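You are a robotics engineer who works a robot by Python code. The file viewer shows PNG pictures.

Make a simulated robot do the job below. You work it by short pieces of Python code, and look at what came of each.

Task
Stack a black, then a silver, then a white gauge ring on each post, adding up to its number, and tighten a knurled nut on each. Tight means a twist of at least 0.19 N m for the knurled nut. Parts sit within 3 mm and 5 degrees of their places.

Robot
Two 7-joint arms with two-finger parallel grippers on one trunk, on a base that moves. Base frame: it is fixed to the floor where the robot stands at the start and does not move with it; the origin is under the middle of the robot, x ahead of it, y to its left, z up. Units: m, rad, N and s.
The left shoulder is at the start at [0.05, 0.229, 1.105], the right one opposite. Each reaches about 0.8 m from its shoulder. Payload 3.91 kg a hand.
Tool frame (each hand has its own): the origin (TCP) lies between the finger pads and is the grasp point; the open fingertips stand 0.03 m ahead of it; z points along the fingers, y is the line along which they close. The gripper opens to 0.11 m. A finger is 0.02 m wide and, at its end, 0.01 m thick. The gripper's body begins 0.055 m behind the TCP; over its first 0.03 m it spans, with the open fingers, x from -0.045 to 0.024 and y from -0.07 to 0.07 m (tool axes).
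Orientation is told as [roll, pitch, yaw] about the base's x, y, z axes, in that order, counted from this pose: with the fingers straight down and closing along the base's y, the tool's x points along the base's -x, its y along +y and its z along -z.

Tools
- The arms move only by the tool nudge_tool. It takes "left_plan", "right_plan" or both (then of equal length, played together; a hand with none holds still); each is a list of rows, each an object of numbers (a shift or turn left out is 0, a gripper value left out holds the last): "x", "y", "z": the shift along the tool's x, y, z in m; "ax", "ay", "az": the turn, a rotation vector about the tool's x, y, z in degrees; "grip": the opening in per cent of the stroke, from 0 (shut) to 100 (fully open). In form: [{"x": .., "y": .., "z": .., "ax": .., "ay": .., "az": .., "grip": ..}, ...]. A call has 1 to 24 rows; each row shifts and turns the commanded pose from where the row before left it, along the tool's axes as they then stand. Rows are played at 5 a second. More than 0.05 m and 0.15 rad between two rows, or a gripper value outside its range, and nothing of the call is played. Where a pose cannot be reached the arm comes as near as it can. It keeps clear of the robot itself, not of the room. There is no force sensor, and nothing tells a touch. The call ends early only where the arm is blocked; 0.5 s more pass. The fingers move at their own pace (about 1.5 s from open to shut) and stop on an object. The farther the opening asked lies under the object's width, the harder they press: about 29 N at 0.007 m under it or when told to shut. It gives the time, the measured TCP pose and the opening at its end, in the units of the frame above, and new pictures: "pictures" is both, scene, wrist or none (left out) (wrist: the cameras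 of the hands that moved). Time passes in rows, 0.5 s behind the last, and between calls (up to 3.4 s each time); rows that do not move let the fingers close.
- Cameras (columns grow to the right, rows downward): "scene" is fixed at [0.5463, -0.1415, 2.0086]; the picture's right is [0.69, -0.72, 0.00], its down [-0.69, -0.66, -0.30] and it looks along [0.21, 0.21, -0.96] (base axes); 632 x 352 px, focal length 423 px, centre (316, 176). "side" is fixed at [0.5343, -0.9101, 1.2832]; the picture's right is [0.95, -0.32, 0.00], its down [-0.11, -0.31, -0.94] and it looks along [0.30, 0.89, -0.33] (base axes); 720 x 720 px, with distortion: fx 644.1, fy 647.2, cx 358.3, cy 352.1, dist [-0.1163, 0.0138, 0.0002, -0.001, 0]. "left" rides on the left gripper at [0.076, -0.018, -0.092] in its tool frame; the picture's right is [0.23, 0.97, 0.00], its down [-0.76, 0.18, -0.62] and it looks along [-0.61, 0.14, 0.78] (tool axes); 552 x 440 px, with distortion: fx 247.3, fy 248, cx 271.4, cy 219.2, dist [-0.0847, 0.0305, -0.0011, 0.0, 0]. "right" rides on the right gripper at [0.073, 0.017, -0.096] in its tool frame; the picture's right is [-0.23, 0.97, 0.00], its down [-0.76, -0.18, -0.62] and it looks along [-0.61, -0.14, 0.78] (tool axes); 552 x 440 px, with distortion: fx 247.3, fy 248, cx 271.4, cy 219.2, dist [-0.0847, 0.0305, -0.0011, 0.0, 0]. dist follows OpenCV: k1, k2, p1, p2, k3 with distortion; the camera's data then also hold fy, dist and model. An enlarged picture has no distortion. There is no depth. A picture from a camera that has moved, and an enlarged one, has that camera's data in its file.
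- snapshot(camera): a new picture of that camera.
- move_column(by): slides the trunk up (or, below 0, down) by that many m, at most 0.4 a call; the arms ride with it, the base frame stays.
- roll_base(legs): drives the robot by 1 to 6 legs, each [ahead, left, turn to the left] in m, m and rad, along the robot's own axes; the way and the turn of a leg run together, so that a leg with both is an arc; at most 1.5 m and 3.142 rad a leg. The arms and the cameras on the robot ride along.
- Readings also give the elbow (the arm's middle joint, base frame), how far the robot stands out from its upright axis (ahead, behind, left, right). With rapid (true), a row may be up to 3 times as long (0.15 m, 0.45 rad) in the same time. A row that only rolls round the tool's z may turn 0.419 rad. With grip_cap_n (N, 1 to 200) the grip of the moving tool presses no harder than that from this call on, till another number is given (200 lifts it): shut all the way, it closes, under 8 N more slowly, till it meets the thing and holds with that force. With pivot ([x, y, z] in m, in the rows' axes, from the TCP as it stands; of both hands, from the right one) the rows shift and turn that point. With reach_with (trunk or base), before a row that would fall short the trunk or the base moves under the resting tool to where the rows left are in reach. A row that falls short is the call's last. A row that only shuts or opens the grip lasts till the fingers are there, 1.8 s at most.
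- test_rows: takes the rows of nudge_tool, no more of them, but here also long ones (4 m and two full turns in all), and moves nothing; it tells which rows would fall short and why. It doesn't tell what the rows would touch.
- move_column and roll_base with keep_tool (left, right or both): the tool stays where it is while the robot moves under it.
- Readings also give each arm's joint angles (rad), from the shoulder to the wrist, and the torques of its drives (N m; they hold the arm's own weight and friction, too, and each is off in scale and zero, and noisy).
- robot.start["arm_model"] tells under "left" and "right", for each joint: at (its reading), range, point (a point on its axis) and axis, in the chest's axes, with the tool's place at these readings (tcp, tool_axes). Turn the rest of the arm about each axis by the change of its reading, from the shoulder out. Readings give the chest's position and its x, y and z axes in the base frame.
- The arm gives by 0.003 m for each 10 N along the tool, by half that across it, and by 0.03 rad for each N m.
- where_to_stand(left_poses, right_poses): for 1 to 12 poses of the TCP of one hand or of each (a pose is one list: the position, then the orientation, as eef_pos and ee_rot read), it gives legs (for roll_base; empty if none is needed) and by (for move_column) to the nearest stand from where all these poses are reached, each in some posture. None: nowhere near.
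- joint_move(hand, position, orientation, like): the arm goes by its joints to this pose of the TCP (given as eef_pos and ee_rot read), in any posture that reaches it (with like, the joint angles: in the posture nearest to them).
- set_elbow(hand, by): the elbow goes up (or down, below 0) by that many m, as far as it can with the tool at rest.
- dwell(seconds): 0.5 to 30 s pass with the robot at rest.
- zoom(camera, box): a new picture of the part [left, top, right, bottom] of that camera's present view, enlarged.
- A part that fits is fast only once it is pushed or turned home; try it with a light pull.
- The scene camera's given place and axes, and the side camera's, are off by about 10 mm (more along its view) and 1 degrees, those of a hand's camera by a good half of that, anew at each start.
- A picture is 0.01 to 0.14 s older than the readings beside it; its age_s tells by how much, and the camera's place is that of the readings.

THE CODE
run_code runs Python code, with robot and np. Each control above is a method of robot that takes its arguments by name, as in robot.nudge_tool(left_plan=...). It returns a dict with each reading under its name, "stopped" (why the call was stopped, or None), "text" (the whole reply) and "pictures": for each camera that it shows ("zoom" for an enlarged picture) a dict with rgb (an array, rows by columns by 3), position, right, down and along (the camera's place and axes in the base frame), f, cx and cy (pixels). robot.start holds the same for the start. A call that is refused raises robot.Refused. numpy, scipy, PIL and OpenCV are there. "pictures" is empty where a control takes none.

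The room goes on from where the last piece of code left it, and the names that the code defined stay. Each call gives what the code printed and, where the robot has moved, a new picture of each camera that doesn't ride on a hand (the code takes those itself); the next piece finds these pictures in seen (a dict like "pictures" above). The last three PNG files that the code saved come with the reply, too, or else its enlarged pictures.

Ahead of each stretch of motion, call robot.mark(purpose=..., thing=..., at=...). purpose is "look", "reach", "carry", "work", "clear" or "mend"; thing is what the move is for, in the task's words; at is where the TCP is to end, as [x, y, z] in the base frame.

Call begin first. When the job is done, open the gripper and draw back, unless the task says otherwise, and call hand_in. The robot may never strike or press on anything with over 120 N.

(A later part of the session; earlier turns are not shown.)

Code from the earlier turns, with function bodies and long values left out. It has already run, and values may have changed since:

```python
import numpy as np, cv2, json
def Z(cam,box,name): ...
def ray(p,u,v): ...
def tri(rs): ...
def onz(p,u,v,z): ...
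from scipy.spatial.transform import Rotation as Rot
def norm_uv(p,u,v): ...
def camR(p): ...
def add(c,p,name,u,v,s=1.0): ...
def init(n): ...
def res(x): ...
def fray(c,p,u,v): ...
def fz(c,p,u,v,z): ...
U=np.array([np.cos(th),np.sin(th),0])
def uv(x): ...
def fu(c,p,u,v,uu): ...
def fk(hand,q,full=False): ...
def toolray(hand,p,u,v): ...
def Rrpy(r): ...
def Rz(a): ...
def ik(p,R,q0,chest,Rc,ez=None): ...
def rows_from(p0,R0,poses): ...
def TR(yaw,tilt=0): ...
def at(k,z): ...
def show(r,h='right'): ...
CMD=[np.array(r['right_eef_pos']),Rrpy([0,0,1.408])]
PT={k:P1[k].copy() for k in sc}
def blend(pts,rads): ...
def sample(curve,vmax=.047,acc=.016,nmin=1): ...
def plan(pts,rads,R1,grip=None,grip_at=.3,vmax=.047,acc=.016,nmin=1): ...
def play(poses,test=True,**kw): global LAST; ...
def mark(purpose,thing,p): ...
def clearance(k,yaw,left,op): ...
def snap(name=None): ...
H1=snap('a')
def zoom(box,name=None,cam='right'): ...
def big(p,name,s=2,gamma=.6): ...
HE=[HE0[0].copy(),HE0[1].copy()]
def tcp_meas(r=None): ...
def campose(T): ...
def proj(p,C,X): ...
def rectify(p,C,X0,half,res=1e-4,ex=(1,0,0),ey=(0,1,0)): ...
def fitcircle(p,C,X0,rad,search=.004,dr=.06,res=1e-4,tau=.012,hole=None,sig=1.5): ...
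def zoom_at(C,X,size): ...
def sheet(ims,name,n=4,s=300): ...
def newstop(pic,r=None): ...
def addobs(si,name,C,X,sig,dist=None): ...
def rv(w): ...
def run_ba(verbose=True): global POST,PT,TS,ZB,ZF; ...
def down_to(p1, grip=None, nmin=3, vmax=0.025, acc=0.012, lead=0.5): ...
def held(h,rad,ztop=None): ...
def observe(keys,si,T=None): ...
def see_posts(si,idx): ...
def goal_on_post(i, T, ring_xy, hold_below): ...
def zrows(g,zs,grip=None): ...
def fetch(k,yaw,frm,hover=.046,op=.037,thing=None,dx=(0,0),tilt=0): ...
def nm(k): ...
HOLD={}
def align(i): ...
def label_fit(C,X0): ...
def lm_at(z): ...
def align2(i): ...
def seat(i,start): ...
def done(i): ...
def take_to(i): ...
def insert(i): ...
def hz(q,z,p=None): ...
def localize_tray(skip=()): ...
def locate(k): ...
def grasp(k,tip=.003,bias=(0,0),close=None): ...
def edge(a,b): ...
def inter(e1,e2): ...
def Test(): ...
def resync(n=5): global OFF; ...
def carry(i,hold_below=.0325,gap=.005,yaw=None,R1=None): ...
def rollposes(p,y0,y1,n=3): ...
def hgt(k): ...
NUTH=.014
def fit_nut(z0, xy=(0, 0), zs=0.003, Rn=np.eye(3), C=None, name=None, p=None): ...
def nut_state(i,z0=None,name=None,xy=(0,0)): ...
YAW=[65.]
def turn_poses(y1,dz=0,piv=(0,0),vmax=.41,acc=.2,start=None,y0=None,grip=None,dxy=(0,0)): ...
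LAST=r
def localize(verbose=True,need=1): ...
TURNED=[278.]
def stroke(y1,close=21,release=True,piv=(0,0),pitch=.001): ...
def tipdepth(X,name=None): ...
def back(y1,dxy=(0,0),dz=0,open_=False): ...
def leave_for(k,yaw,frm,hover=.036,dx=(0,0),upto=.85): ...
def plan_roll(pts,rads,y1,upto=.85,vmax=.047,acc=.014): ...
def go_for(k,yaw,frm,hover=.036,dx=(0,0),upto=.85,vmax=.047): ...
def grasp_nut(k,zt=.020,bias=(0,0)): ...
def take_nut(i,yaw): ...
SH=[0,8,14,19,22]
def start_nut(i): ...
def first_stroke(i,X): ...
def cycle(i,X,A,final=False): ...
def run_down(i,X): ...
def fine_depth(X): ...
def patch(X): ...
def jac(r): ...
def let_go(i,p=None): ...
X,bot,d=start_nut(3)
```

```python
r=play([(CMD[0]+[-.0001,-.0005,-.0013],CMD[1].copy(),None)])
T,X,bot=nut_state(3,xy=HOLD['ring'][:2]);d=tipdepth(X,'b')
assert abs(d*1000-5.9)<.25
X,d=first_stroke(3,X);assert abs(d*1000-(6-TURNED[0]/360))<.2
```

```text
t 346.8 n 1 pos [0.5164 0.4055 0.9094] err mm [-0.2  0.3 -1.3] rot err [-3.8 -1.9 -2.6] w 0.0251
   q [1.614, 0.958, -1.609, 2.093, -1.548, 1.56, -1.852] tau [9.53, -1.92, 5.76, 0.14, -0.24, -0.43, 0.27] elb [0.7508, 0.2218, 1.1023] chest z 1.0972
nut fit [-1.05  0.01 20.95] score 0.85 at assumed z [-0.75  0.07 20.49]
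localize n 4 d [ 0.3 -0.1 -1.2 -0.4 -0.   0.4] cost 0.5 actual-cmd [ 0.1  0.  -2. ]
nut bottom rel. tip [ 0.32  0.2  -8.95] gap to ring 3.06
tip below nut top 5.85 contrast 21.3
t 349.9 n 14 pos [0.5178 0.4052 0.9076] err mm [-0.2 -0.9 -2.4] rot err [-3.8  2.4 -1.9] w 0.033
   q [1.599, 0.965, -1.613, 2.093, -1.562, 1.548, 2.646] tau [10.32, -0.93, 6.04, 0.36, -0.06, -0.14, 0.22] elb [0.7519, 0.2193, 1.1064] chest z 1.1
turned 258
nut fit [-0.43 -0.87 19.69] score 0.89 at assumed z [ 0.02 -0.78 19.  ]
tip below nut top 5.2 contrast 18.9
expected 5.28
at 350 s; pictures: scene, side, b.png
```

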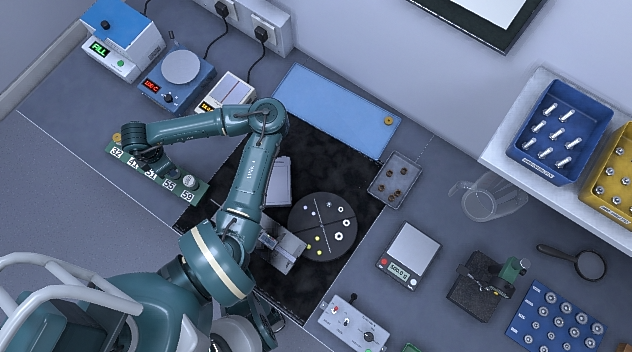

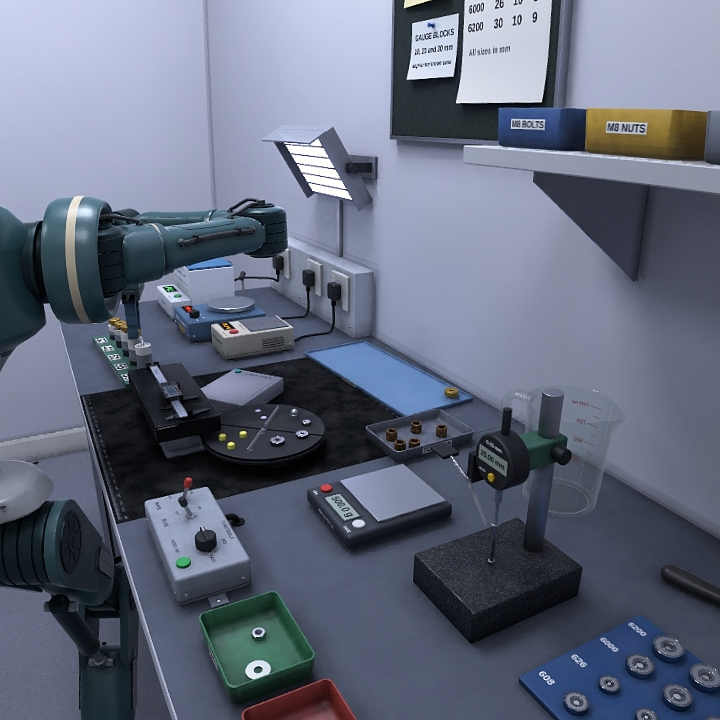

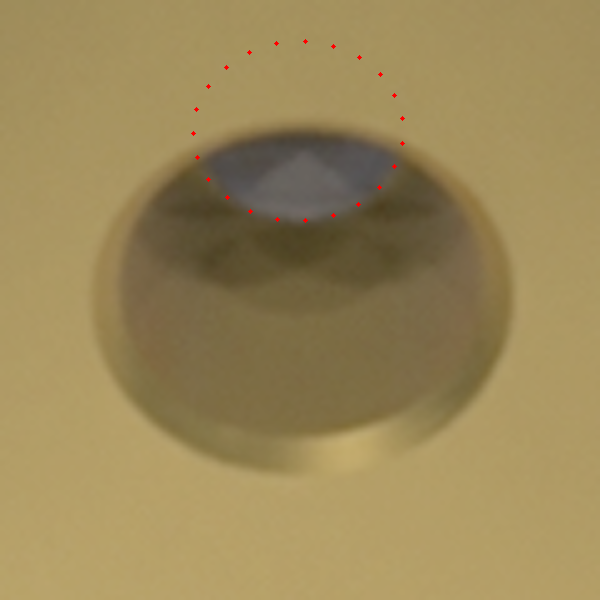

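```python
def run_down(i,X,total=1500):
    A=(total-TURNED[0])/4
    for j in range(4): X=cycle(i,X,A,j==3)
    print('twist over idle',round(LAST['right_joint torques'][6]-.28,2));return X
X=run_down(3,X);fine_depth(X)
```

```text
t 353.3 n 15 pos [0.5176 0.4056 0.9089] err mm [-0.2 -0.9 -0.9] rot err [-3.3  1.3  1.1] w 0.033
   q [1.597, 0.963, -1.593, 2.091, -1.553, 1.564, -2.779] tau [10.07, -0.93, 6.0, 0.41, -0.19, -0.05, 0.27] elb [0.7536, 0.2197, 1.101] chest z 1.0959
nut fit [-0.26 -0.1  19.98] score 0.87 at assumed z [ 0.05 -0.04 19.5 ]
t 357.2 n 17 pos [0.5186 0.4056 0.9076] err mm [ 0.7 -1.1 -1.3] rot err [ 1.7 -3.2 -2.9] w 0.0327
   q [1.618, 0.967, -1.621, 2.096, -1.555, 1.548, 2.646] tau [10.25, -1.89, 5.56, 0.05, -0.06, -0.02, 0.31] elb [0.7549, 0.2178, 1.1032] chest z 1.0957
nut fit [-1.31 -0.97 19.97] score 0.89 at assumed z [-0.68 -0.84 19.  ]
tip below nut top 4.35 contrast 35.7
turned 568.5 expected 4.42
t 360.6 n 15 pos [0.517  0.4062 0.908 ] err mm [-0.3 -1.1 -0.5] rot err [ 0.5  2.8 -3.9] w 0.0327
   q [1.576, 0.963, -1.58, 2.091, -1.569, 1.562, -2.773] tau [9.9, -1.17, 6.02, 0.49, -0.14, -0.1, 0.28] elb [0.7516, 0.2172, 1.0976] chest z 1.0995
nut fit [ 0.79  0.15 19.86] score 0.87 at assumed z [ 1.02  0.19 19.5 ]
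t 364.5 n 17 pos [0.5184 0.4046 0.9062] err mm [ 0.9 -2.  -1.4] rot err [-1.4 -3.9 -1.9] w 0.0327
   q [1.607, 0.962, -1.62, 2.094, -1.562, 1.55, 2.648] tau [10.15, -1.01, 6.11, 0.68, -0.21, -0.18, 0.31] elb [0.7536, 0.2179, 1.1013] chest z 1.097
nut fit [-0.27 -0.95 18.67] score 0.89 at assumed z [-0.49 -0.99 19.  ]
tip below nut top 3.45 contrast 58.6
turned 879.0 expected 3.56
t 368.1 n 15 pos [0.5166 0.4057 0.9069] err mm [-0.9 -1.4 -1.5] rot err [-3.6 -0.  -4.9] w 0.0327
   q [1.607, 0.962, -1.614, 2.091, -1.557, 1.55, -2.772] tau [10.17, -1.82, 5.95, 0.43, -0.08, -0.1, 0.22] elb [0.7523, 0.2216, 1.1018] chest z 1.0966
nut fit [ 0.06 -0.05 19.54] score 0.88 at assumed z [ 0.08 -0.05 19.5 ]
t 372.0 n 17 pos [0.5175 0.4055 0.9059] err mm [ 0.1 -1.5 -1.7] rot err [-0.8  2.1 -2.9] w 0.033
   q [1.628, 0.965, -1.634, 2.094, -1.548, 1.539, 2.642] tau [10.06, -1.86, 5.74, 0.06, -0.05, -0.1, 0.23] elb [0.7525, 0.2194, 1.1023] chest z 1.093
nut fit [-0.68 -0.57 20.01] score 0.89 at assumed z [-0.02 -0.44 19.  ]
tip below nut top 2.6 contrast 86.7
turned 1189.5 expected 2.7
t 375.5 n 15 pos [0.5175 0.4042 0.9048] err mm [ 0.4 -3.1 -2.3] rot err [-1.3 -3.3  3.1] w 0.033
   q [1.585, 0.963, -1.592, 2.096, -1.569, 1.562, -2.775] tau [10.03, -1.02, 5.89, 0.76, -0.16, -0.15, 0.24] elb [0.7555, 0.2211, 1.0989] chest z 1.0956
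nut fit [-0.5  -0.33 19.3 ] score 0.87 at assumed z [-0.63 -0.36 19.5 ]
t 379.3 n 16 pos [0.5173 0.406  0.9048] err mm [-0.  -1.7 -1.6] rot err [-1.9  1.2  0.1] w 0.0247
   q [1.609, 0.963, -1.627, 2.091, -1.562, 1.538, 2.641] tau [10.29, -0.51, 5.24, 1.03, 0.11, 0.41, 0.46] elb [0.753, 0.2204, 1.1057] chest z 1.098
nut fit [-0.38 -0.02 19.8 ] score 0.87 at assumed z [ 0.14  0.07 19.  ]
tip below nut top 1.8 contrast 81.8
turned 1500.0 expected 2
twist over idle 0.18
fine depth 1.842 1.98 0.9 0.97
at 379 s; pictures: scene, side, a.png
```

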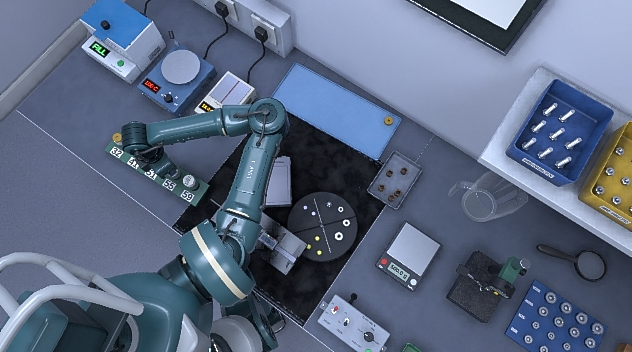

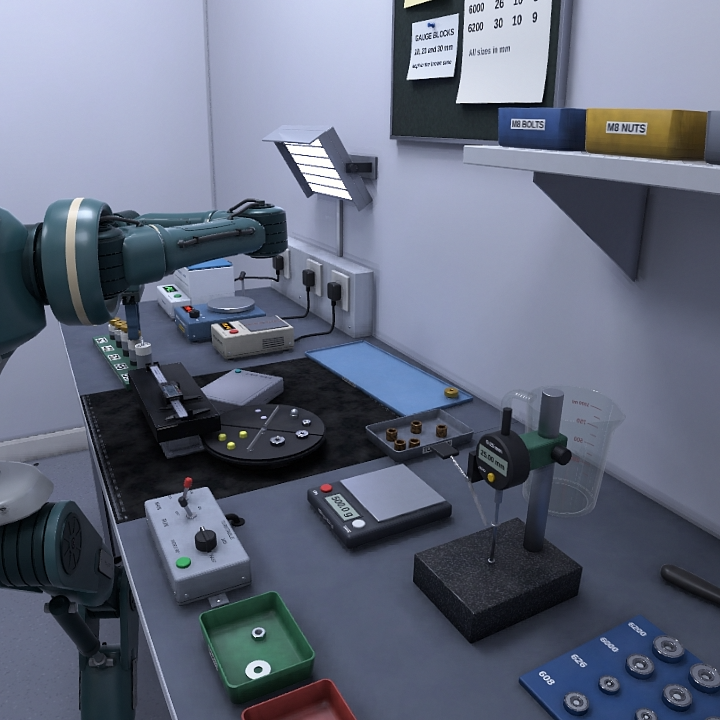

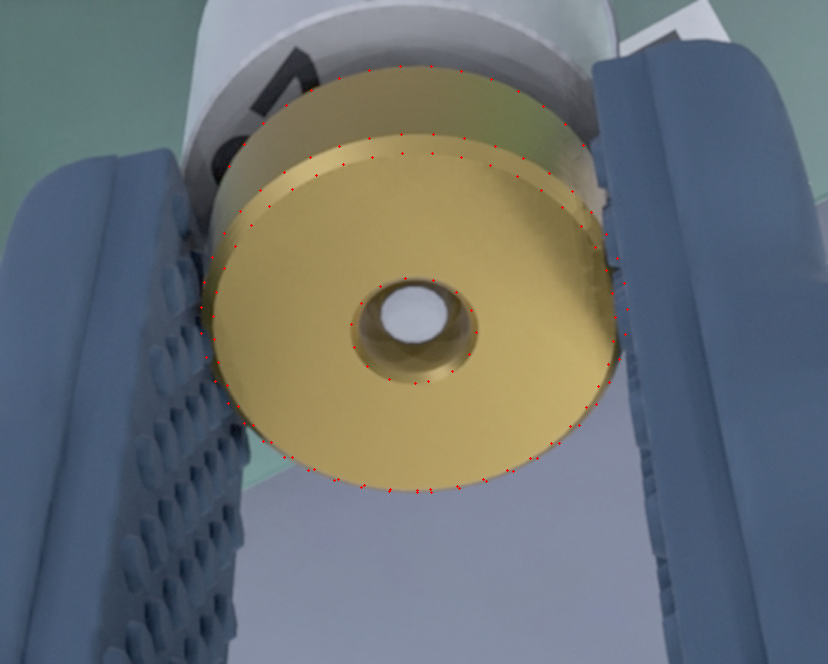

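```python
let_go(3);go_for('N4',8,3,dx=-.008*U[:2],upto=.8,vmax=.044);snap('c');zs=zoom([390,270,510,390],'b','side')
T=Test();Xt=T[1].T@(np.r_[PT['N4'][:2],ZF+NUTH]-T[0]);print(Xt);X,Xa,s_=fit_nut(Xt[2],xy=Xt[:2],name='a');print(uv(T[0]))
```

```text
t 379.9 n 1 pos [0.5175 0.4058 0.9047] err mm [ 0.2 -1.9 -1.7] rot err [-1.9  1.2 -1.9] w 0.0325
   q [1.609, 0.963, -1.627, 2.091, -1.562, 1.538, 2.642] tau [10.46, -1.46, 5.9, 0.43, -0.16, -0.11, 0.3] elb [0.753, 0.2204, 1.1057] chest z 1.098
nut fit [-0.5  -0.24 19.62] score 0.89 at assumed z [-0.1  -0.16 19.  ]
fine depth 1.855 1.996 0.9 0.97
resync [-0.1 -1.3 -1.6] [-1.9 -0.3 -1.6]
t 384.1 n 19 pos [1.0606 0.077  0.8703] err mm [-0.7 -1.4 -0.1] rot err [ 4.4 -2.4  1.4] w 0.0325
   q [1.702, 1.778, -1.803, 0.782, -1.515, 1.477, -2.871] tau [0.67, -2.99, 4.64, 0.38, -0.19, -0.22, 0.31] elb [0.7804, -0.0236, 1.0861] chest z 1.0972
[-0.0084  0.0007  0.052 ]
nut fit [-8.13  1.32 51.26] score 0.82 at assumed z [-8.54  1.26 51.99]
[ 1.06   -0.0884  0.8703]
at 384 s; pictures: scene, side, c.png, b.png, a.png
```

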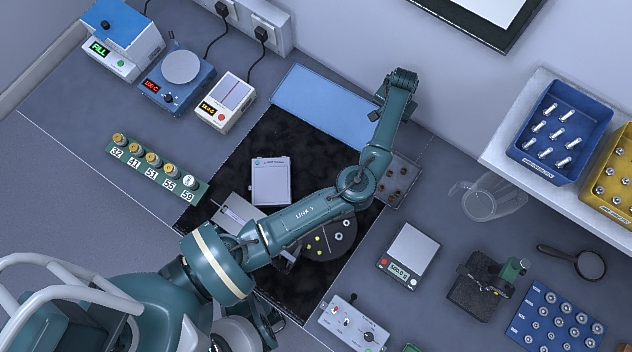

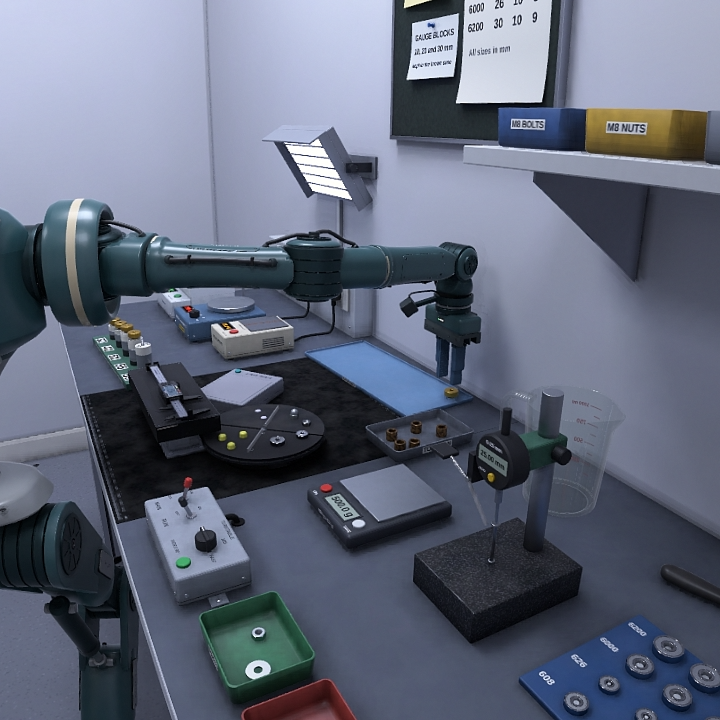

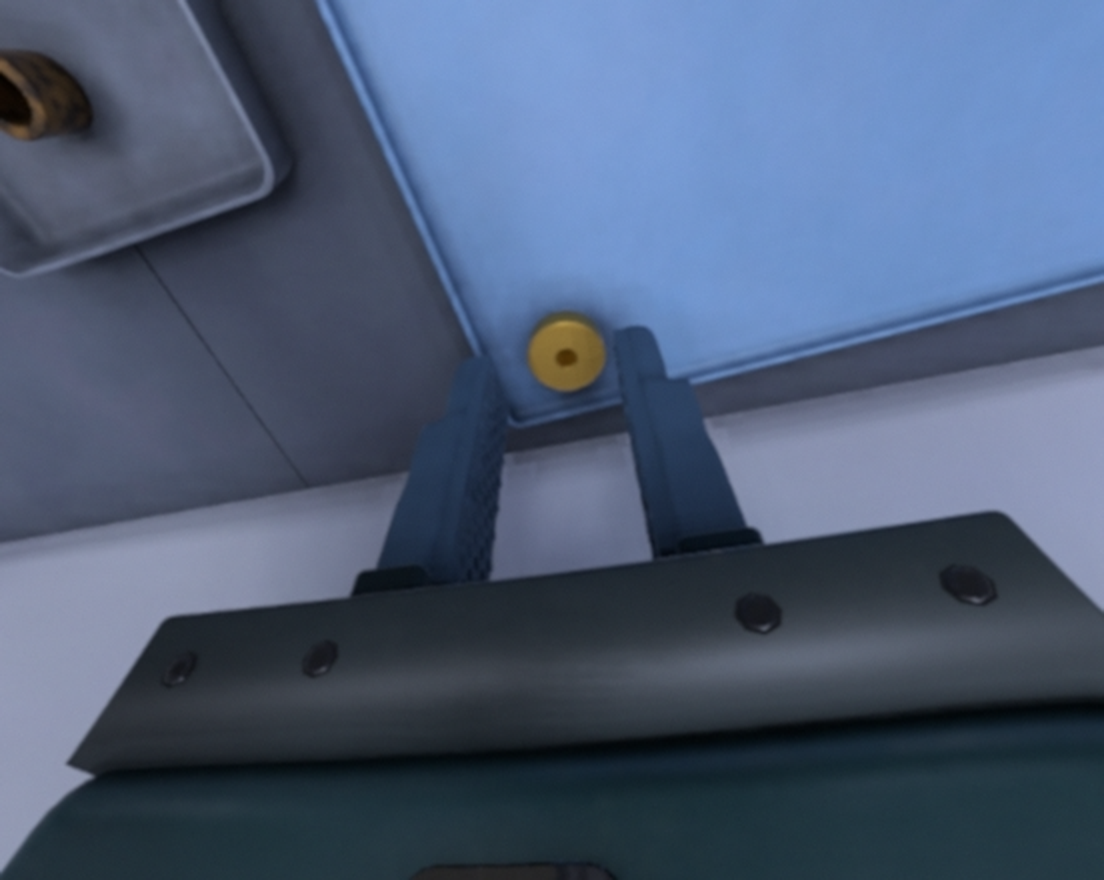

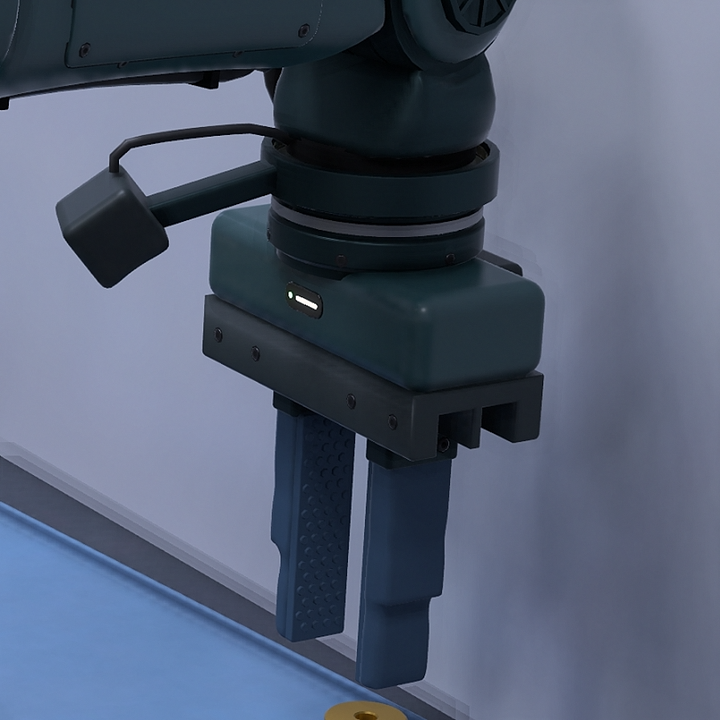

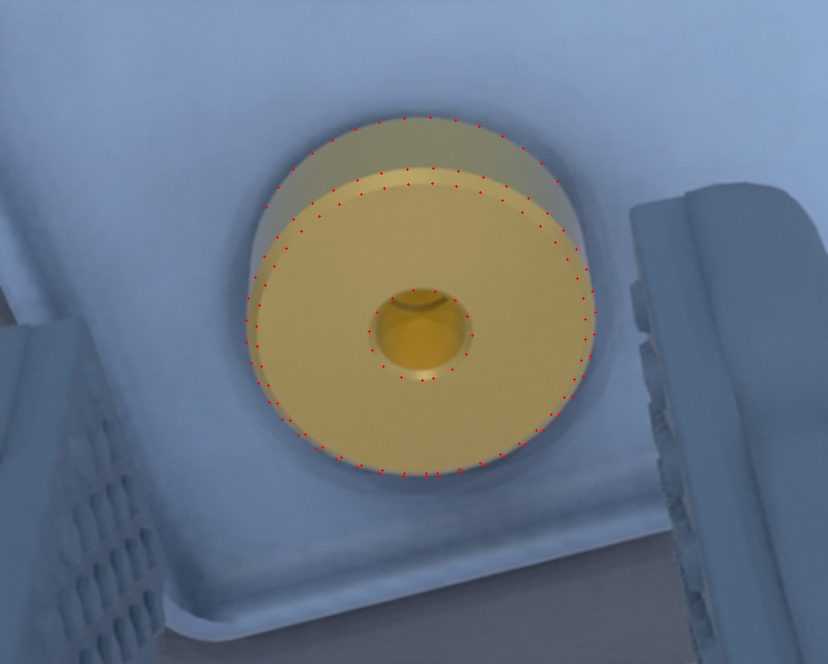

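```python
d=HE[1]@np.r_[norm_uv(H1,555/2,447/2),1];print('wall in tool',HE[0]+d*(T[0][2]-.80-HE[0][2])/d[2])
grasp_nut('N4',zt=.021,bias=(-.003,-.0008))
def carry(i,hold_below=.0325,gap=.006,yaw=None):
    p0=CMD[0].copy();tgt=POST[i].copy();tgt[2]+=gap+hold_below+.0004
    tgt[:2]-=(TR(yaw)@np.r_[HOLD['ring'][:2],0])[:2]
    zc=max(.948,tgt[2]+.03);a=p0-.012*U;a[2]=zc-.015;m=tgt.copy();m[2]=zc+.012
    ps=plan([a,m,tgt],[(.065,.12),(.10,m[2]-tgt[2]-.004)],TR(yaw),acc=.014)
    # keep the hand square to the wall until it is away from it
    u=np.array([p[0]@U for p in ps]);f=np.clip((p0@U-.03-u)/(p0@U-.03-u[-1]),0,1);w=Rot.from_matrix(CMD[1].T@TR(yaw)).as_rotvec()
    assert np.max(np.diff(f))*np.linalg.norm(w)<.148
    return [(p[0],CMD[1]@rv(w*t),None) for p,t in zip(ps,f)],tgt
X=take_nut(4,72);snap('b')
```

```text
wall in tool [-0.0597 -0.0134  0.0703]
nut fit [-8.12  1.33 51.24] score 0.82 at assumed z [-8.54  1.26 51.99]
t 386.1 n 4 pos [1.0655 0.079  0.8397] err mm [-0.8 -2.2 -0.1] rot err [ 2.4 -2.7  1.4] w 0.0246
   q [1.695, 1.707, -2.039, 0.682, -1.309, 1.339, -2.925] tau [1.71, -3.06, 3.84, -1.0, -0.1, -0.1, 0.28] elb [0.7832, -0.0064, 1.0888] chest z 1.1041
nut fit [-2.57  0.11 21.1 ] score 0.87 at assumed z [-2.51  0.12 21.  ]
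t 390.0 n 18 pos [0.531  0.3404 0.9271] err mm [ 0.3 -0.9 -1.1] rot err [-3.2 -0.   4.4] w 0.0246
   q [1.614, 1.145, -1.574, 2.327, -1.531, 1.588, -1.81] tau [8.25, -1.01, 5.32, 0.56, -0.17, -0.21, 0.23] elb [0.7757, 0.166, 1.1145] chest z 1.1067
nut fit [-3.01 -0.   21.9 ] score 0.86 at assumed z [-2.48  0.09 21.1 ]
localize n 3 d [ 0.3  0.3 -1.3 -0.2 -0.2 -0.8] cost 0.5 actual-cmd [ 0.5 -0.2 -2. ]
nut bottom rel. tip [0.7  0.07 3.62] gap to ring 15.63
at 390 s; pictures: scene, side, a.png, b.png
```

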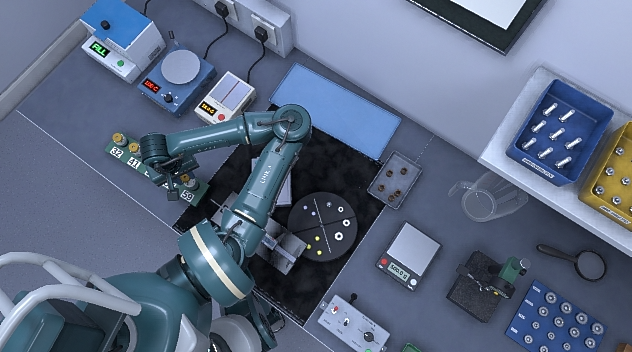

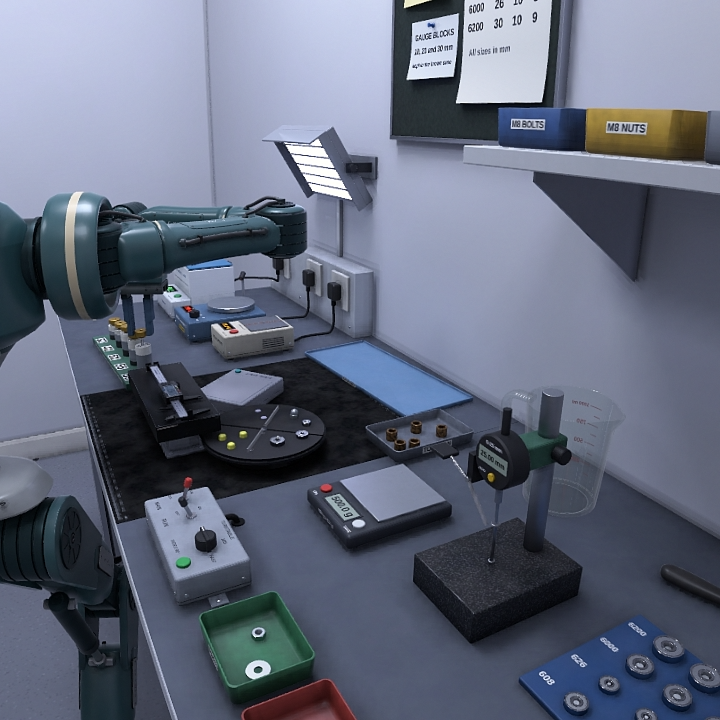

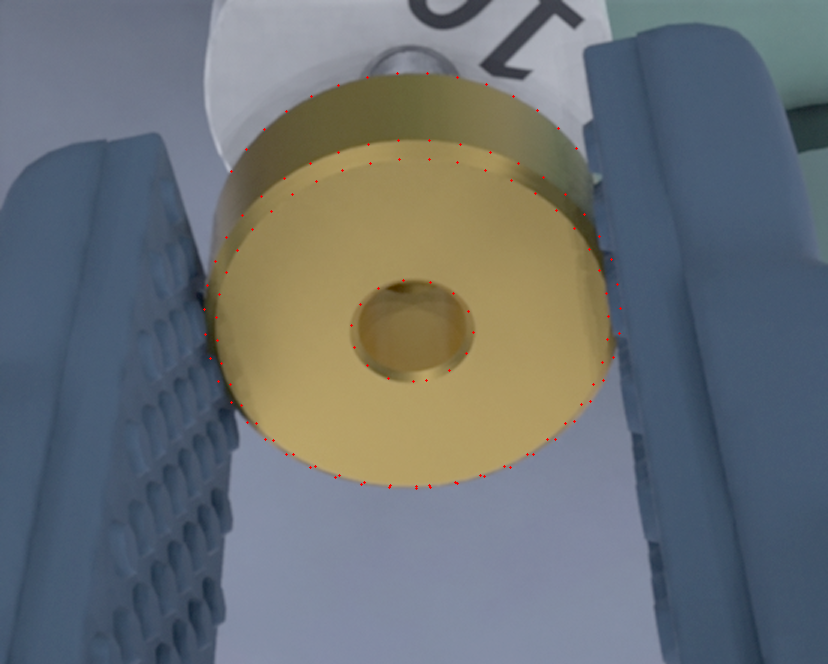

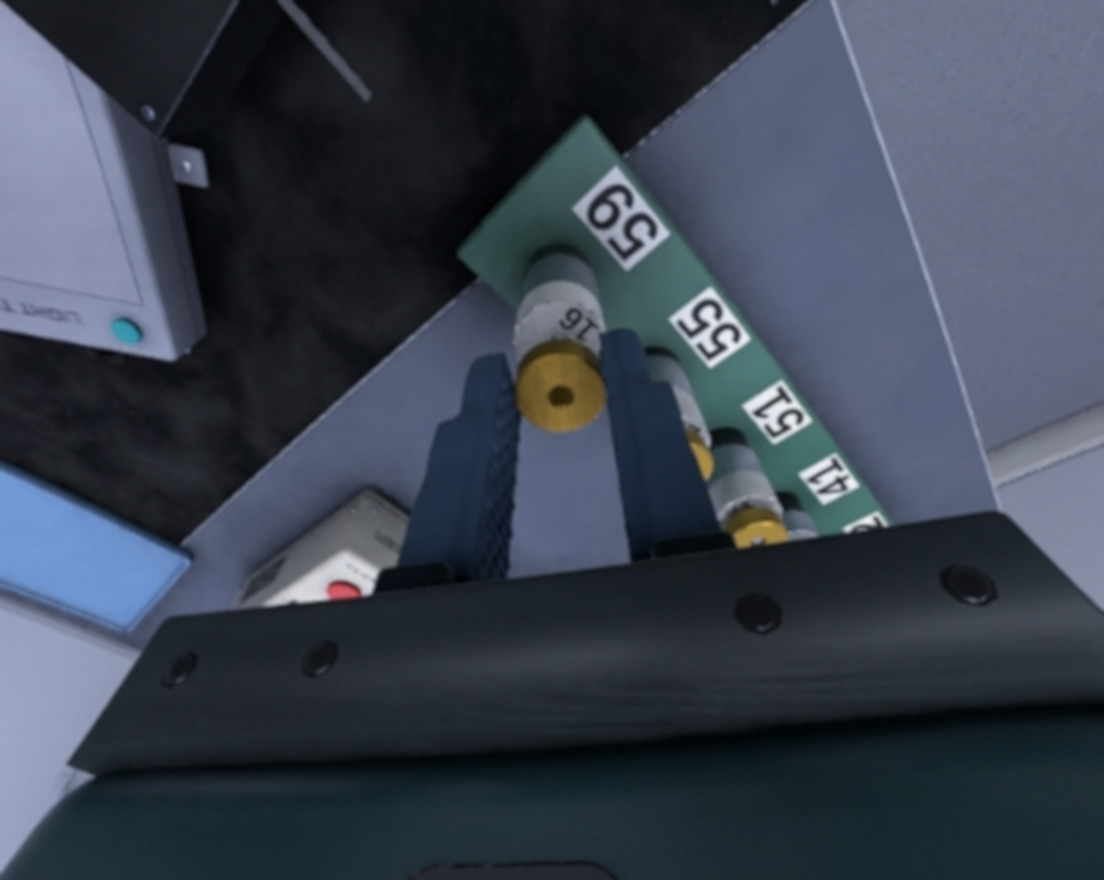

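```python
g=HOLD['g'];play(zrows(g,[.002,0,-.0025,-.0055,-.008,-.0094]))
T,X,bot=nut_state(4,xy=HOLD['ring'][:2]);d=tipdepth(X,'b')
assert abs(d*1000-5.9)<.25
mark('work','knurled nut',CMD[0]-[0,0,.004]);TURNED[0]=0
ye=-205+SH[4];A=YAW[0]-ye;ps=turn_poses(ye,dz=-.001*A/360,piv=X[:2]*[1,0]);ps.append((ps[-1][0],ps[-1][1],33/1.1))
try: play(ps)
except robot.Refused as e: print(e);play(ps,rapid=True)
YAW[0]=ye;TURNED[0]=A
X,Xa,s_=fit_nut(.021,xy=(-.003,0),zs=.004,name='a');d=tipdepth(X);print(6-A/360)
```

```text
t 391.6 n 6 pos [0.5295 0.3408 0.9151] err mm [-0.5 -0.4 -0.1] rot err [-4.1  0.3  3.4] w 0.0246
   q [1.585, 1.145, -1.59, 2.33, -1.571, 1.562, -1.806] tau [8.28, -1.19, 5.3, 0.72, 0.09, 0.02, 0.28] elb [0.7763, 0.1678, 1.1071] chest z 1.1067
nut fit [-2.9   0.03 21.8 ] score 0.85 at assumed z [-2.43  0.11 21.1 ]
localize n 3 d [ 1.2  0.4 -1.2 -0.1 -0.3 -0.7] cost 0.8 actual-cmd [ 0.9  0.1 -1.3]
nut bottom rel. tip [ 0.37  0.17 -8.62] gap to ring 3.39
tip below nut top 5.85 contrast 19.3
t 394.9 n 14 pos [0.5339 0.3423 0.9133] err mm [ 0.1 -1.5 -1.2] rot err [ 4.  -0.2 -2.2] w 0.033
   q [1.573, 1.154, -1.588, 2.323, -1.585, 1.557, 2.632] tau [7.9, -1.02, 5.2, 0.76, -0.2, -0.2, 0.25] elb [0.7776, 0.1651, 1.1054] chest z 1.1094
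nut fit [-1.9  -0.49 22.12] score 0.9 at assumed z [-1.17 -0.35 21.  ]
tip below nut top 5.2 contrast 16.6
5.291666666666667
at 395 s; pictures: scene, side, b.png, a.png
```

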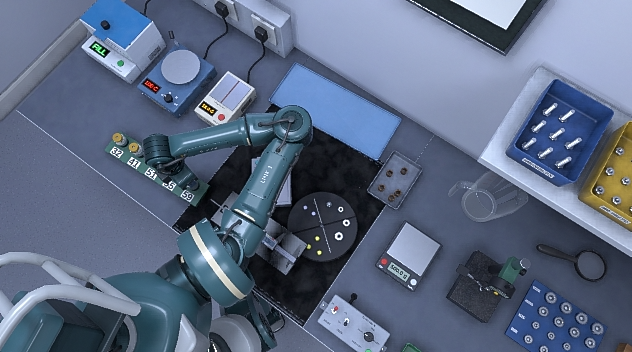

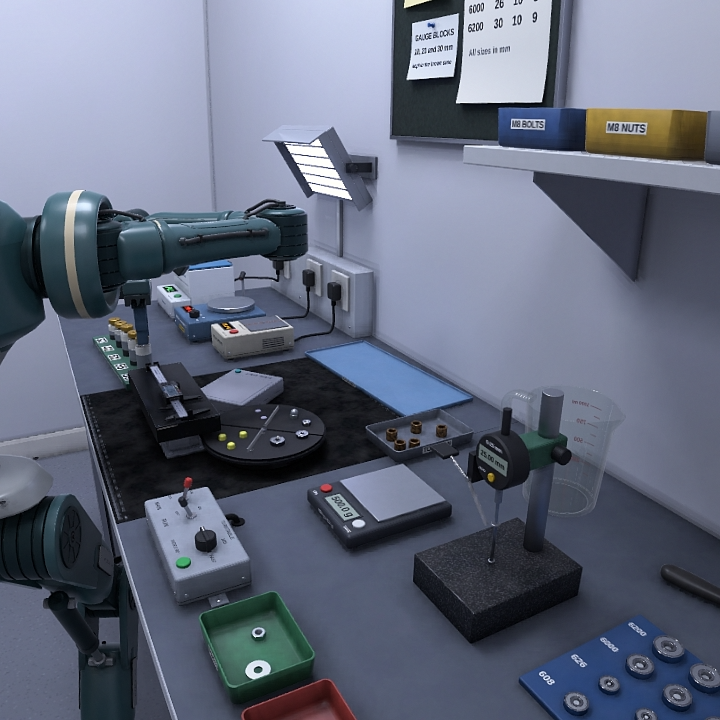

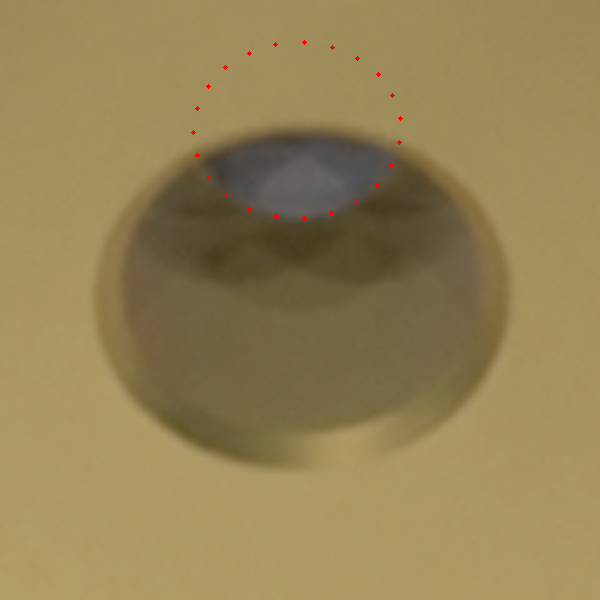

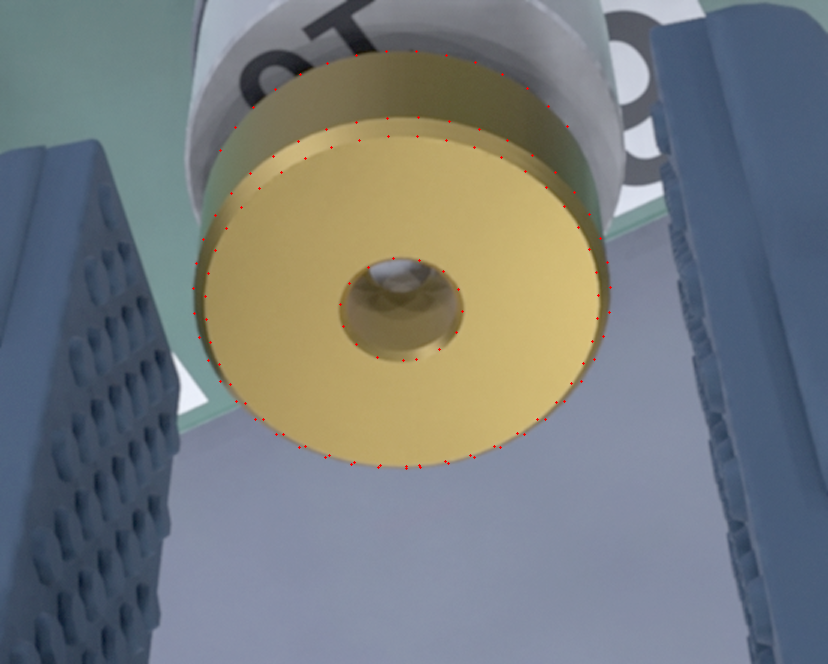

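```python
def back(y1,dxy=(0,0),dz=0,open_=False):
    ps=turn_poses(y1,dz=dz);dxy=np.r_[dxy,0]
    ps=[(p+dxy*min(1,(j+1)/3),R,g) for j,(p,R,g) in enumerate(ps)]
    r=play(ps);YAW[0]=y1;return r
A=(1500-TURNED[0])/4
X=cycle(4,X*[2,2,1],A)
for j in range(1,4): X=cycle(4,X,A,j==3)
print('twist over idle',round(LAST['right_joint torques'][6]-.28,2));fine_depth(X)
```

```text
t 398.5 n 16 pos [0.532  0.3442 0.9124] err mm [ 0.  -0.2 -0.1] rot err [-0.5  2.2  6.6] w 0.033
   q [1.59, 1.145, -1.599, 2.316, -1.569, 1.557, -2.803] tau [8.03, -1.01, 5.38, 0.85, -0.05, -0.1, 0.26] elb [0.7762, 0.1688, 1.106] chest z 1.1047
nut fit [ 0.49  0.48 20.44] score 0.87 at assumed z [ 1.09  0.59 19.5 ]
t 402.6 n 18 pos [0.533  0.3429 0.9121] err mm [ 1.2 -1.2  0.5] rot err [-0.1 -1.  -4.2] w 0.0332
   q [1.595, 1.145, -1.614, 2.32, -1.58, 1.546, 2.642] tau [7.85, -1.3, 5.33, 0.63, -0.16, -0.07, 0.23] elb [0.7757, 0.1653, 1.109] chest z 1.1061
nut fit [-0.41  0.03 20.76] score 0.89 at assumed z [ 0.72  0.24 19.  ]
tip below nut top 4.35 contrast 34.8
turned 566.25 expected 4.43
t 406.5 n 16 pos [0.5323 0.3428 0.9106] err mm [ 0.7 -1.3  0.2] rot err [0.  0.  2.6] w 0.0332
   q [1.583, 1.145, -1.613, 2.318, -1.588, 1.545, -2.8] tau [7.92, -0.9, 5.22, 0.53, -0.1, -0.09, 0.22] elb [0.772, 0.1684, 1.1061] chest z 1.1081
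nut fit [-0.13  0.54 18.77] score 0.88 at assumed z [-0.6   0.45 19.5 ]
t 410.6 n 18 pos [0.5315 0.3432 0.9089] err mm [-0.1 -1.  -0.6] rot err [-1.1 -1.9 -2.2] w 0.033
   q [1.597, 1.145, -1.621, 2.321, -1.583, 1.545, 2.639] tau [7.89, -0.99, 5.36, 0.63, -0.22, -0.19, 0.23] elb [0.772, 0.1684, 1.1061] chest z 1.1055
nut fit [-0.25 -0.36 18.66] score 0.89 at assumed z [-0.47 -0.4  19.  ]
tip below nut top 3.45 contrast 54.0
turned 877.5 expected 3.56
t 414.2 n 16 pos [0.5322 0.3459 0.9091] err mm [ 0.7  1.6 -1.3] rot err [ 2.6 -1.7  2.6] w 0.033
   q [1.571, 1.143, -1.602, 2.318, -1.593, 1.548, -2.798] tau [7.94, -1.08, 5.11, 0.7, -0.18, -0.14, 0.24] elb [0.7778, 0.1709, 1.1067] chest z 1.1064
nut fit [ 0.43  0.57 19.  ] score 0.88 at assumed z [ 0.1   0.52 19.5 ]
t 418.3 n 18 pos [0.532  0.342  0.9089] err mm [ 0.6 -2.  -0.6] rot err [ 4.  -0.2 -1.2] w 0.033
   q [1.564, 1.147, -1.599, 2.327, -1.599, 1.546, 2.641] tau [8.21, -0.71, 5.22, 0.62, -0.1, -0.19, 0.22] elb [0.7748, 0.1691, 1.1068] chest z 1.1063
nut fit [ 0.24 -1.45 19.02] score 0.9 at assumed z [ 0.26 -1.45 19.  ]
tip below nut top 2.55 contrast 88.2
turned 1188.75 expected 2.7
t 422.0 n 16 pos [0.5318 0.345  0.9085] err mm [ 0.3  0.2 -1.5] rot err [ 1.9 -2.4  4.6] w 0.033
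   q [1.599, 1.143, -1.63, 2.321, -1.588, 1.538, -2.798] tau [7.88, -1.28, 5.32, 0.41, -0.03, -0.11, 0.24] elb [0.7768, 0.1705, 1.1102] chest z 1.1066
nut fit [ 0.04  0.07 18.82] score 0.88 at assumed z [-0.4  -0.02 19.5 ]
t 426.0 n 17 pos [0.5332 0.3437 0.9079] err mm [ 1.7 -1.  -1.4] rot err [ 0.9 -1.   4.8] w 0.025
   q [1.58, 1.145, -1.606, 2.32, -1.59, 1.548, 2.632] tau [8.18, -0.77, 5.57, 0.21, -0.22, -0.17, 0.51] elb [0.7753, 0.1676, 1.107] chest z 1.1056
nut fit [-0.72  0.03 19.33] score 0.89 at assumed z [-0.5   0.07 19.  ]
tip below nut top 1.8 contrast 98.3
turned 1500.0 expected 2
twist over idle 0.23
fine depth 1.825 1.954 0.9 0.97
at 426 s; pictures: scene, side, a.png
```

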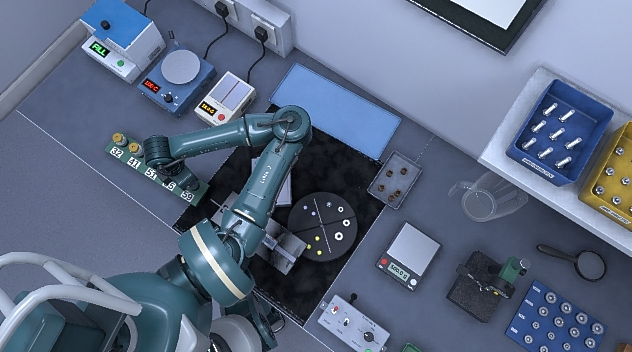

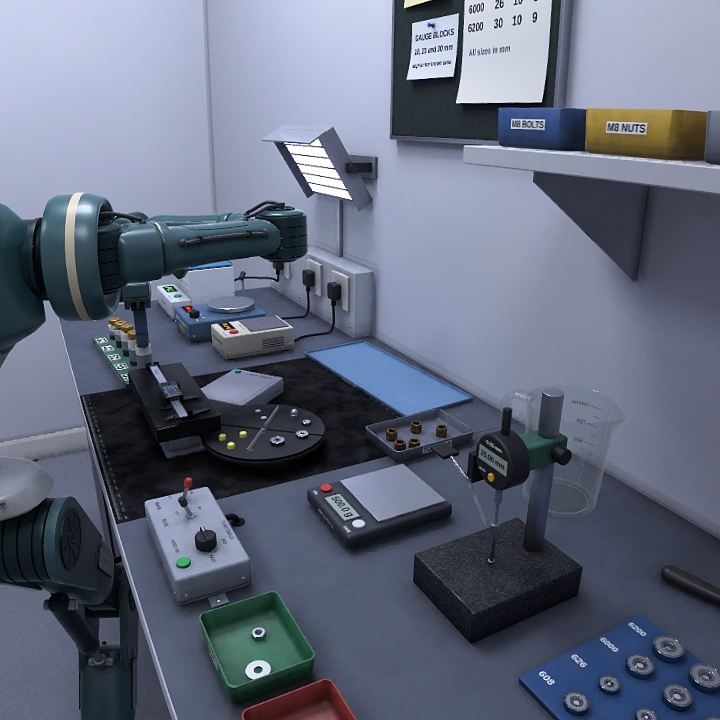

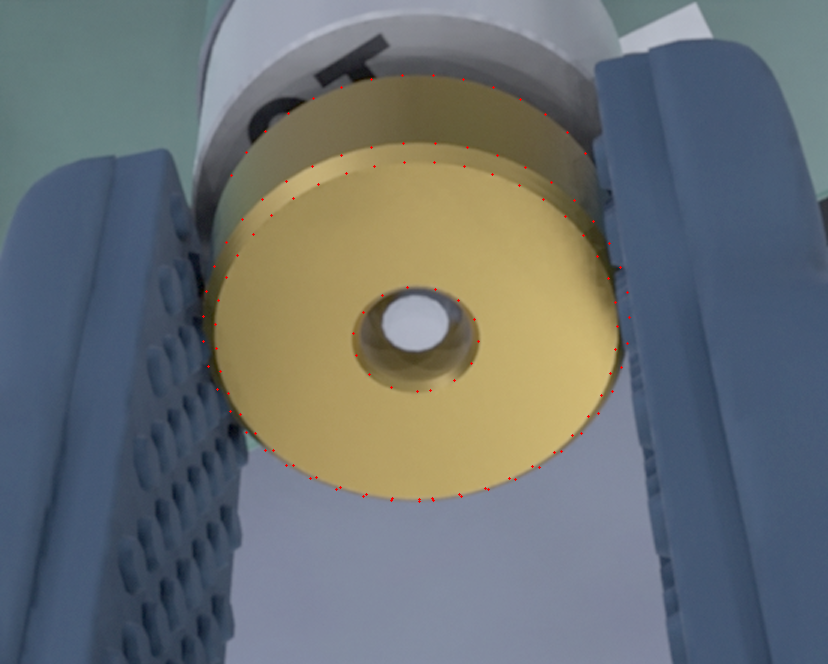

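```python
p0=CMD[0].copy();p1=p0+[0,0,.15]+.04*U
mark('clear','knurled nut',p1)
P=sample(blend([p0,p0+[0,0,.08],p1],[(.04,.05)]),.04,.014)
ps=[(p0,CMD[1].copy(),34/1.1)]+[(p,CMD[1].copy(),100 if p[2]>p0[2]+.03 else None) for p in P]
r=play(ps)
zoom([85,295,175,385],'a','side');zoom([100,120,215,215],'b','scene');snap('c')
```

```text
t 428.1 n 8 pos [0.5703 0.3511 1.0604] err mm [-0.7  0.2  1.1] rot err [ 2.1  0.9 -1.2] w 0.11
   q [1.909, 1.161, -1.419, 2.124, -1.199, 1.881, 2.494] tau [8.36, -3.75, 5.07, -1.26, -0.08, -0.04, 0.29] elb [0.7774, 0.1549, 1.1519] chest z 1.0995
at 428 s; pictures: scene, side, a.png, b.png, c.png
```

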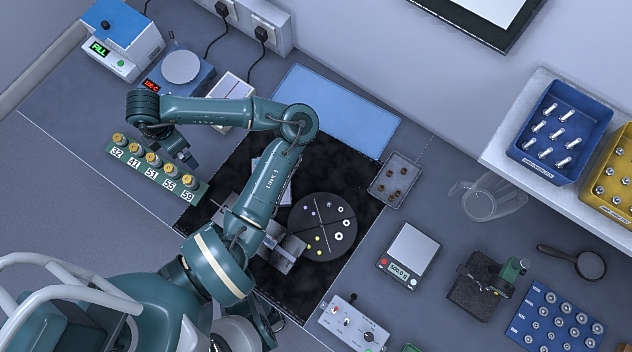

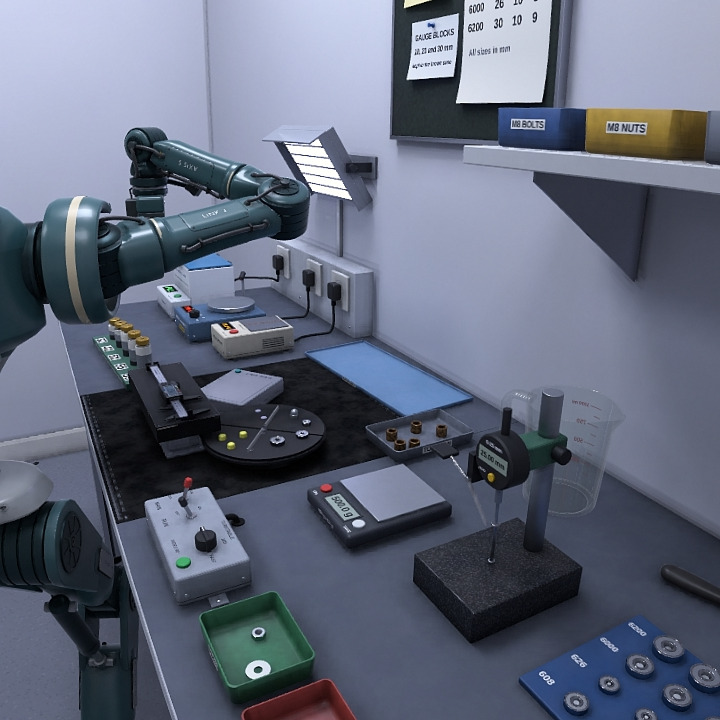

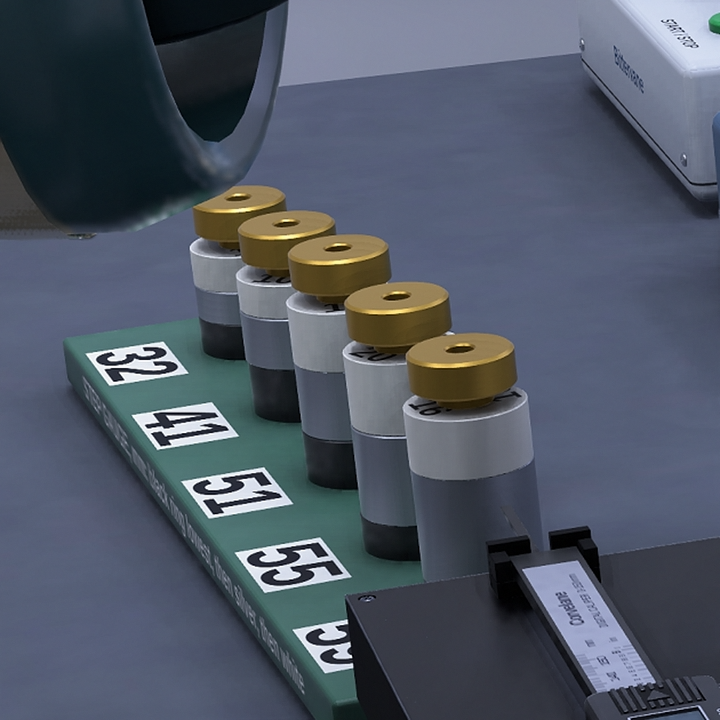

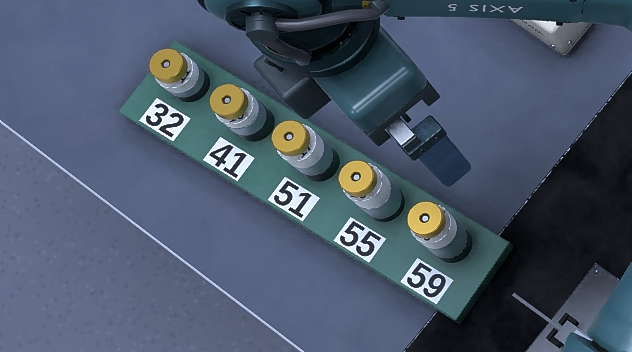

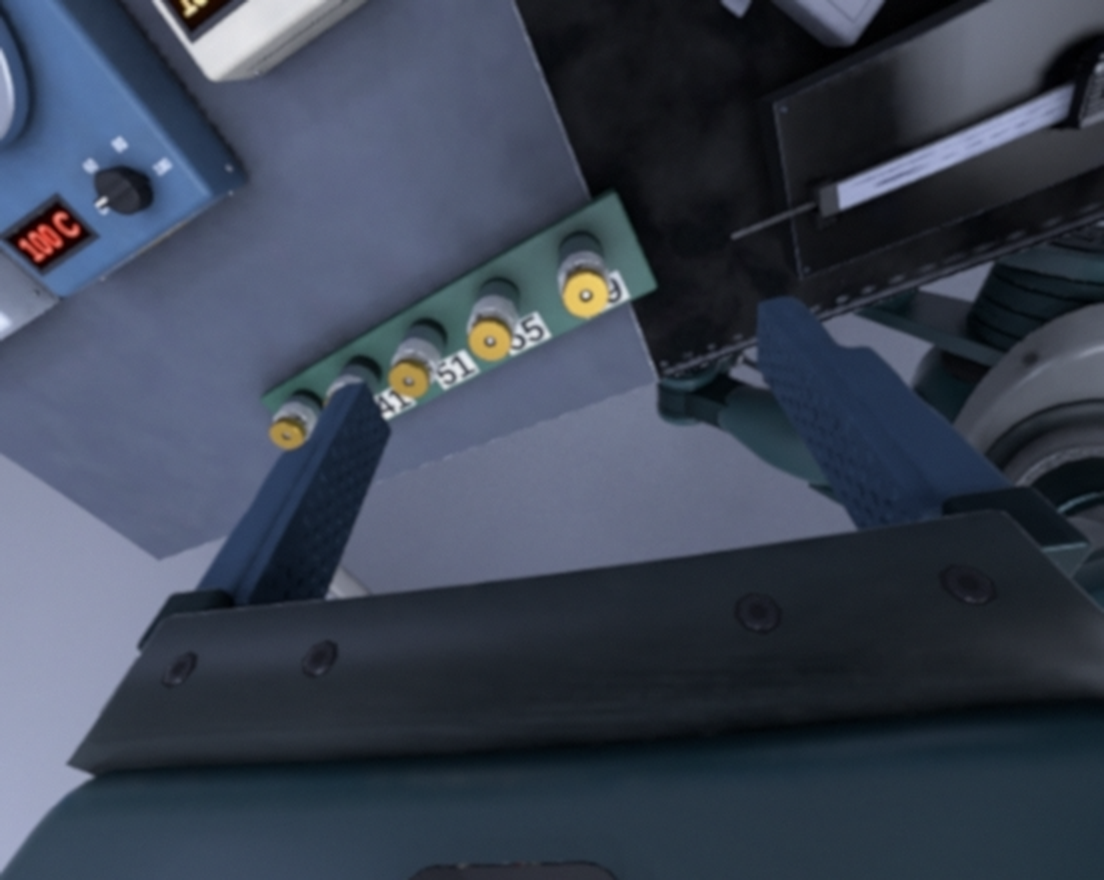

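Request:
hand_in()

```text
Handed in.
```

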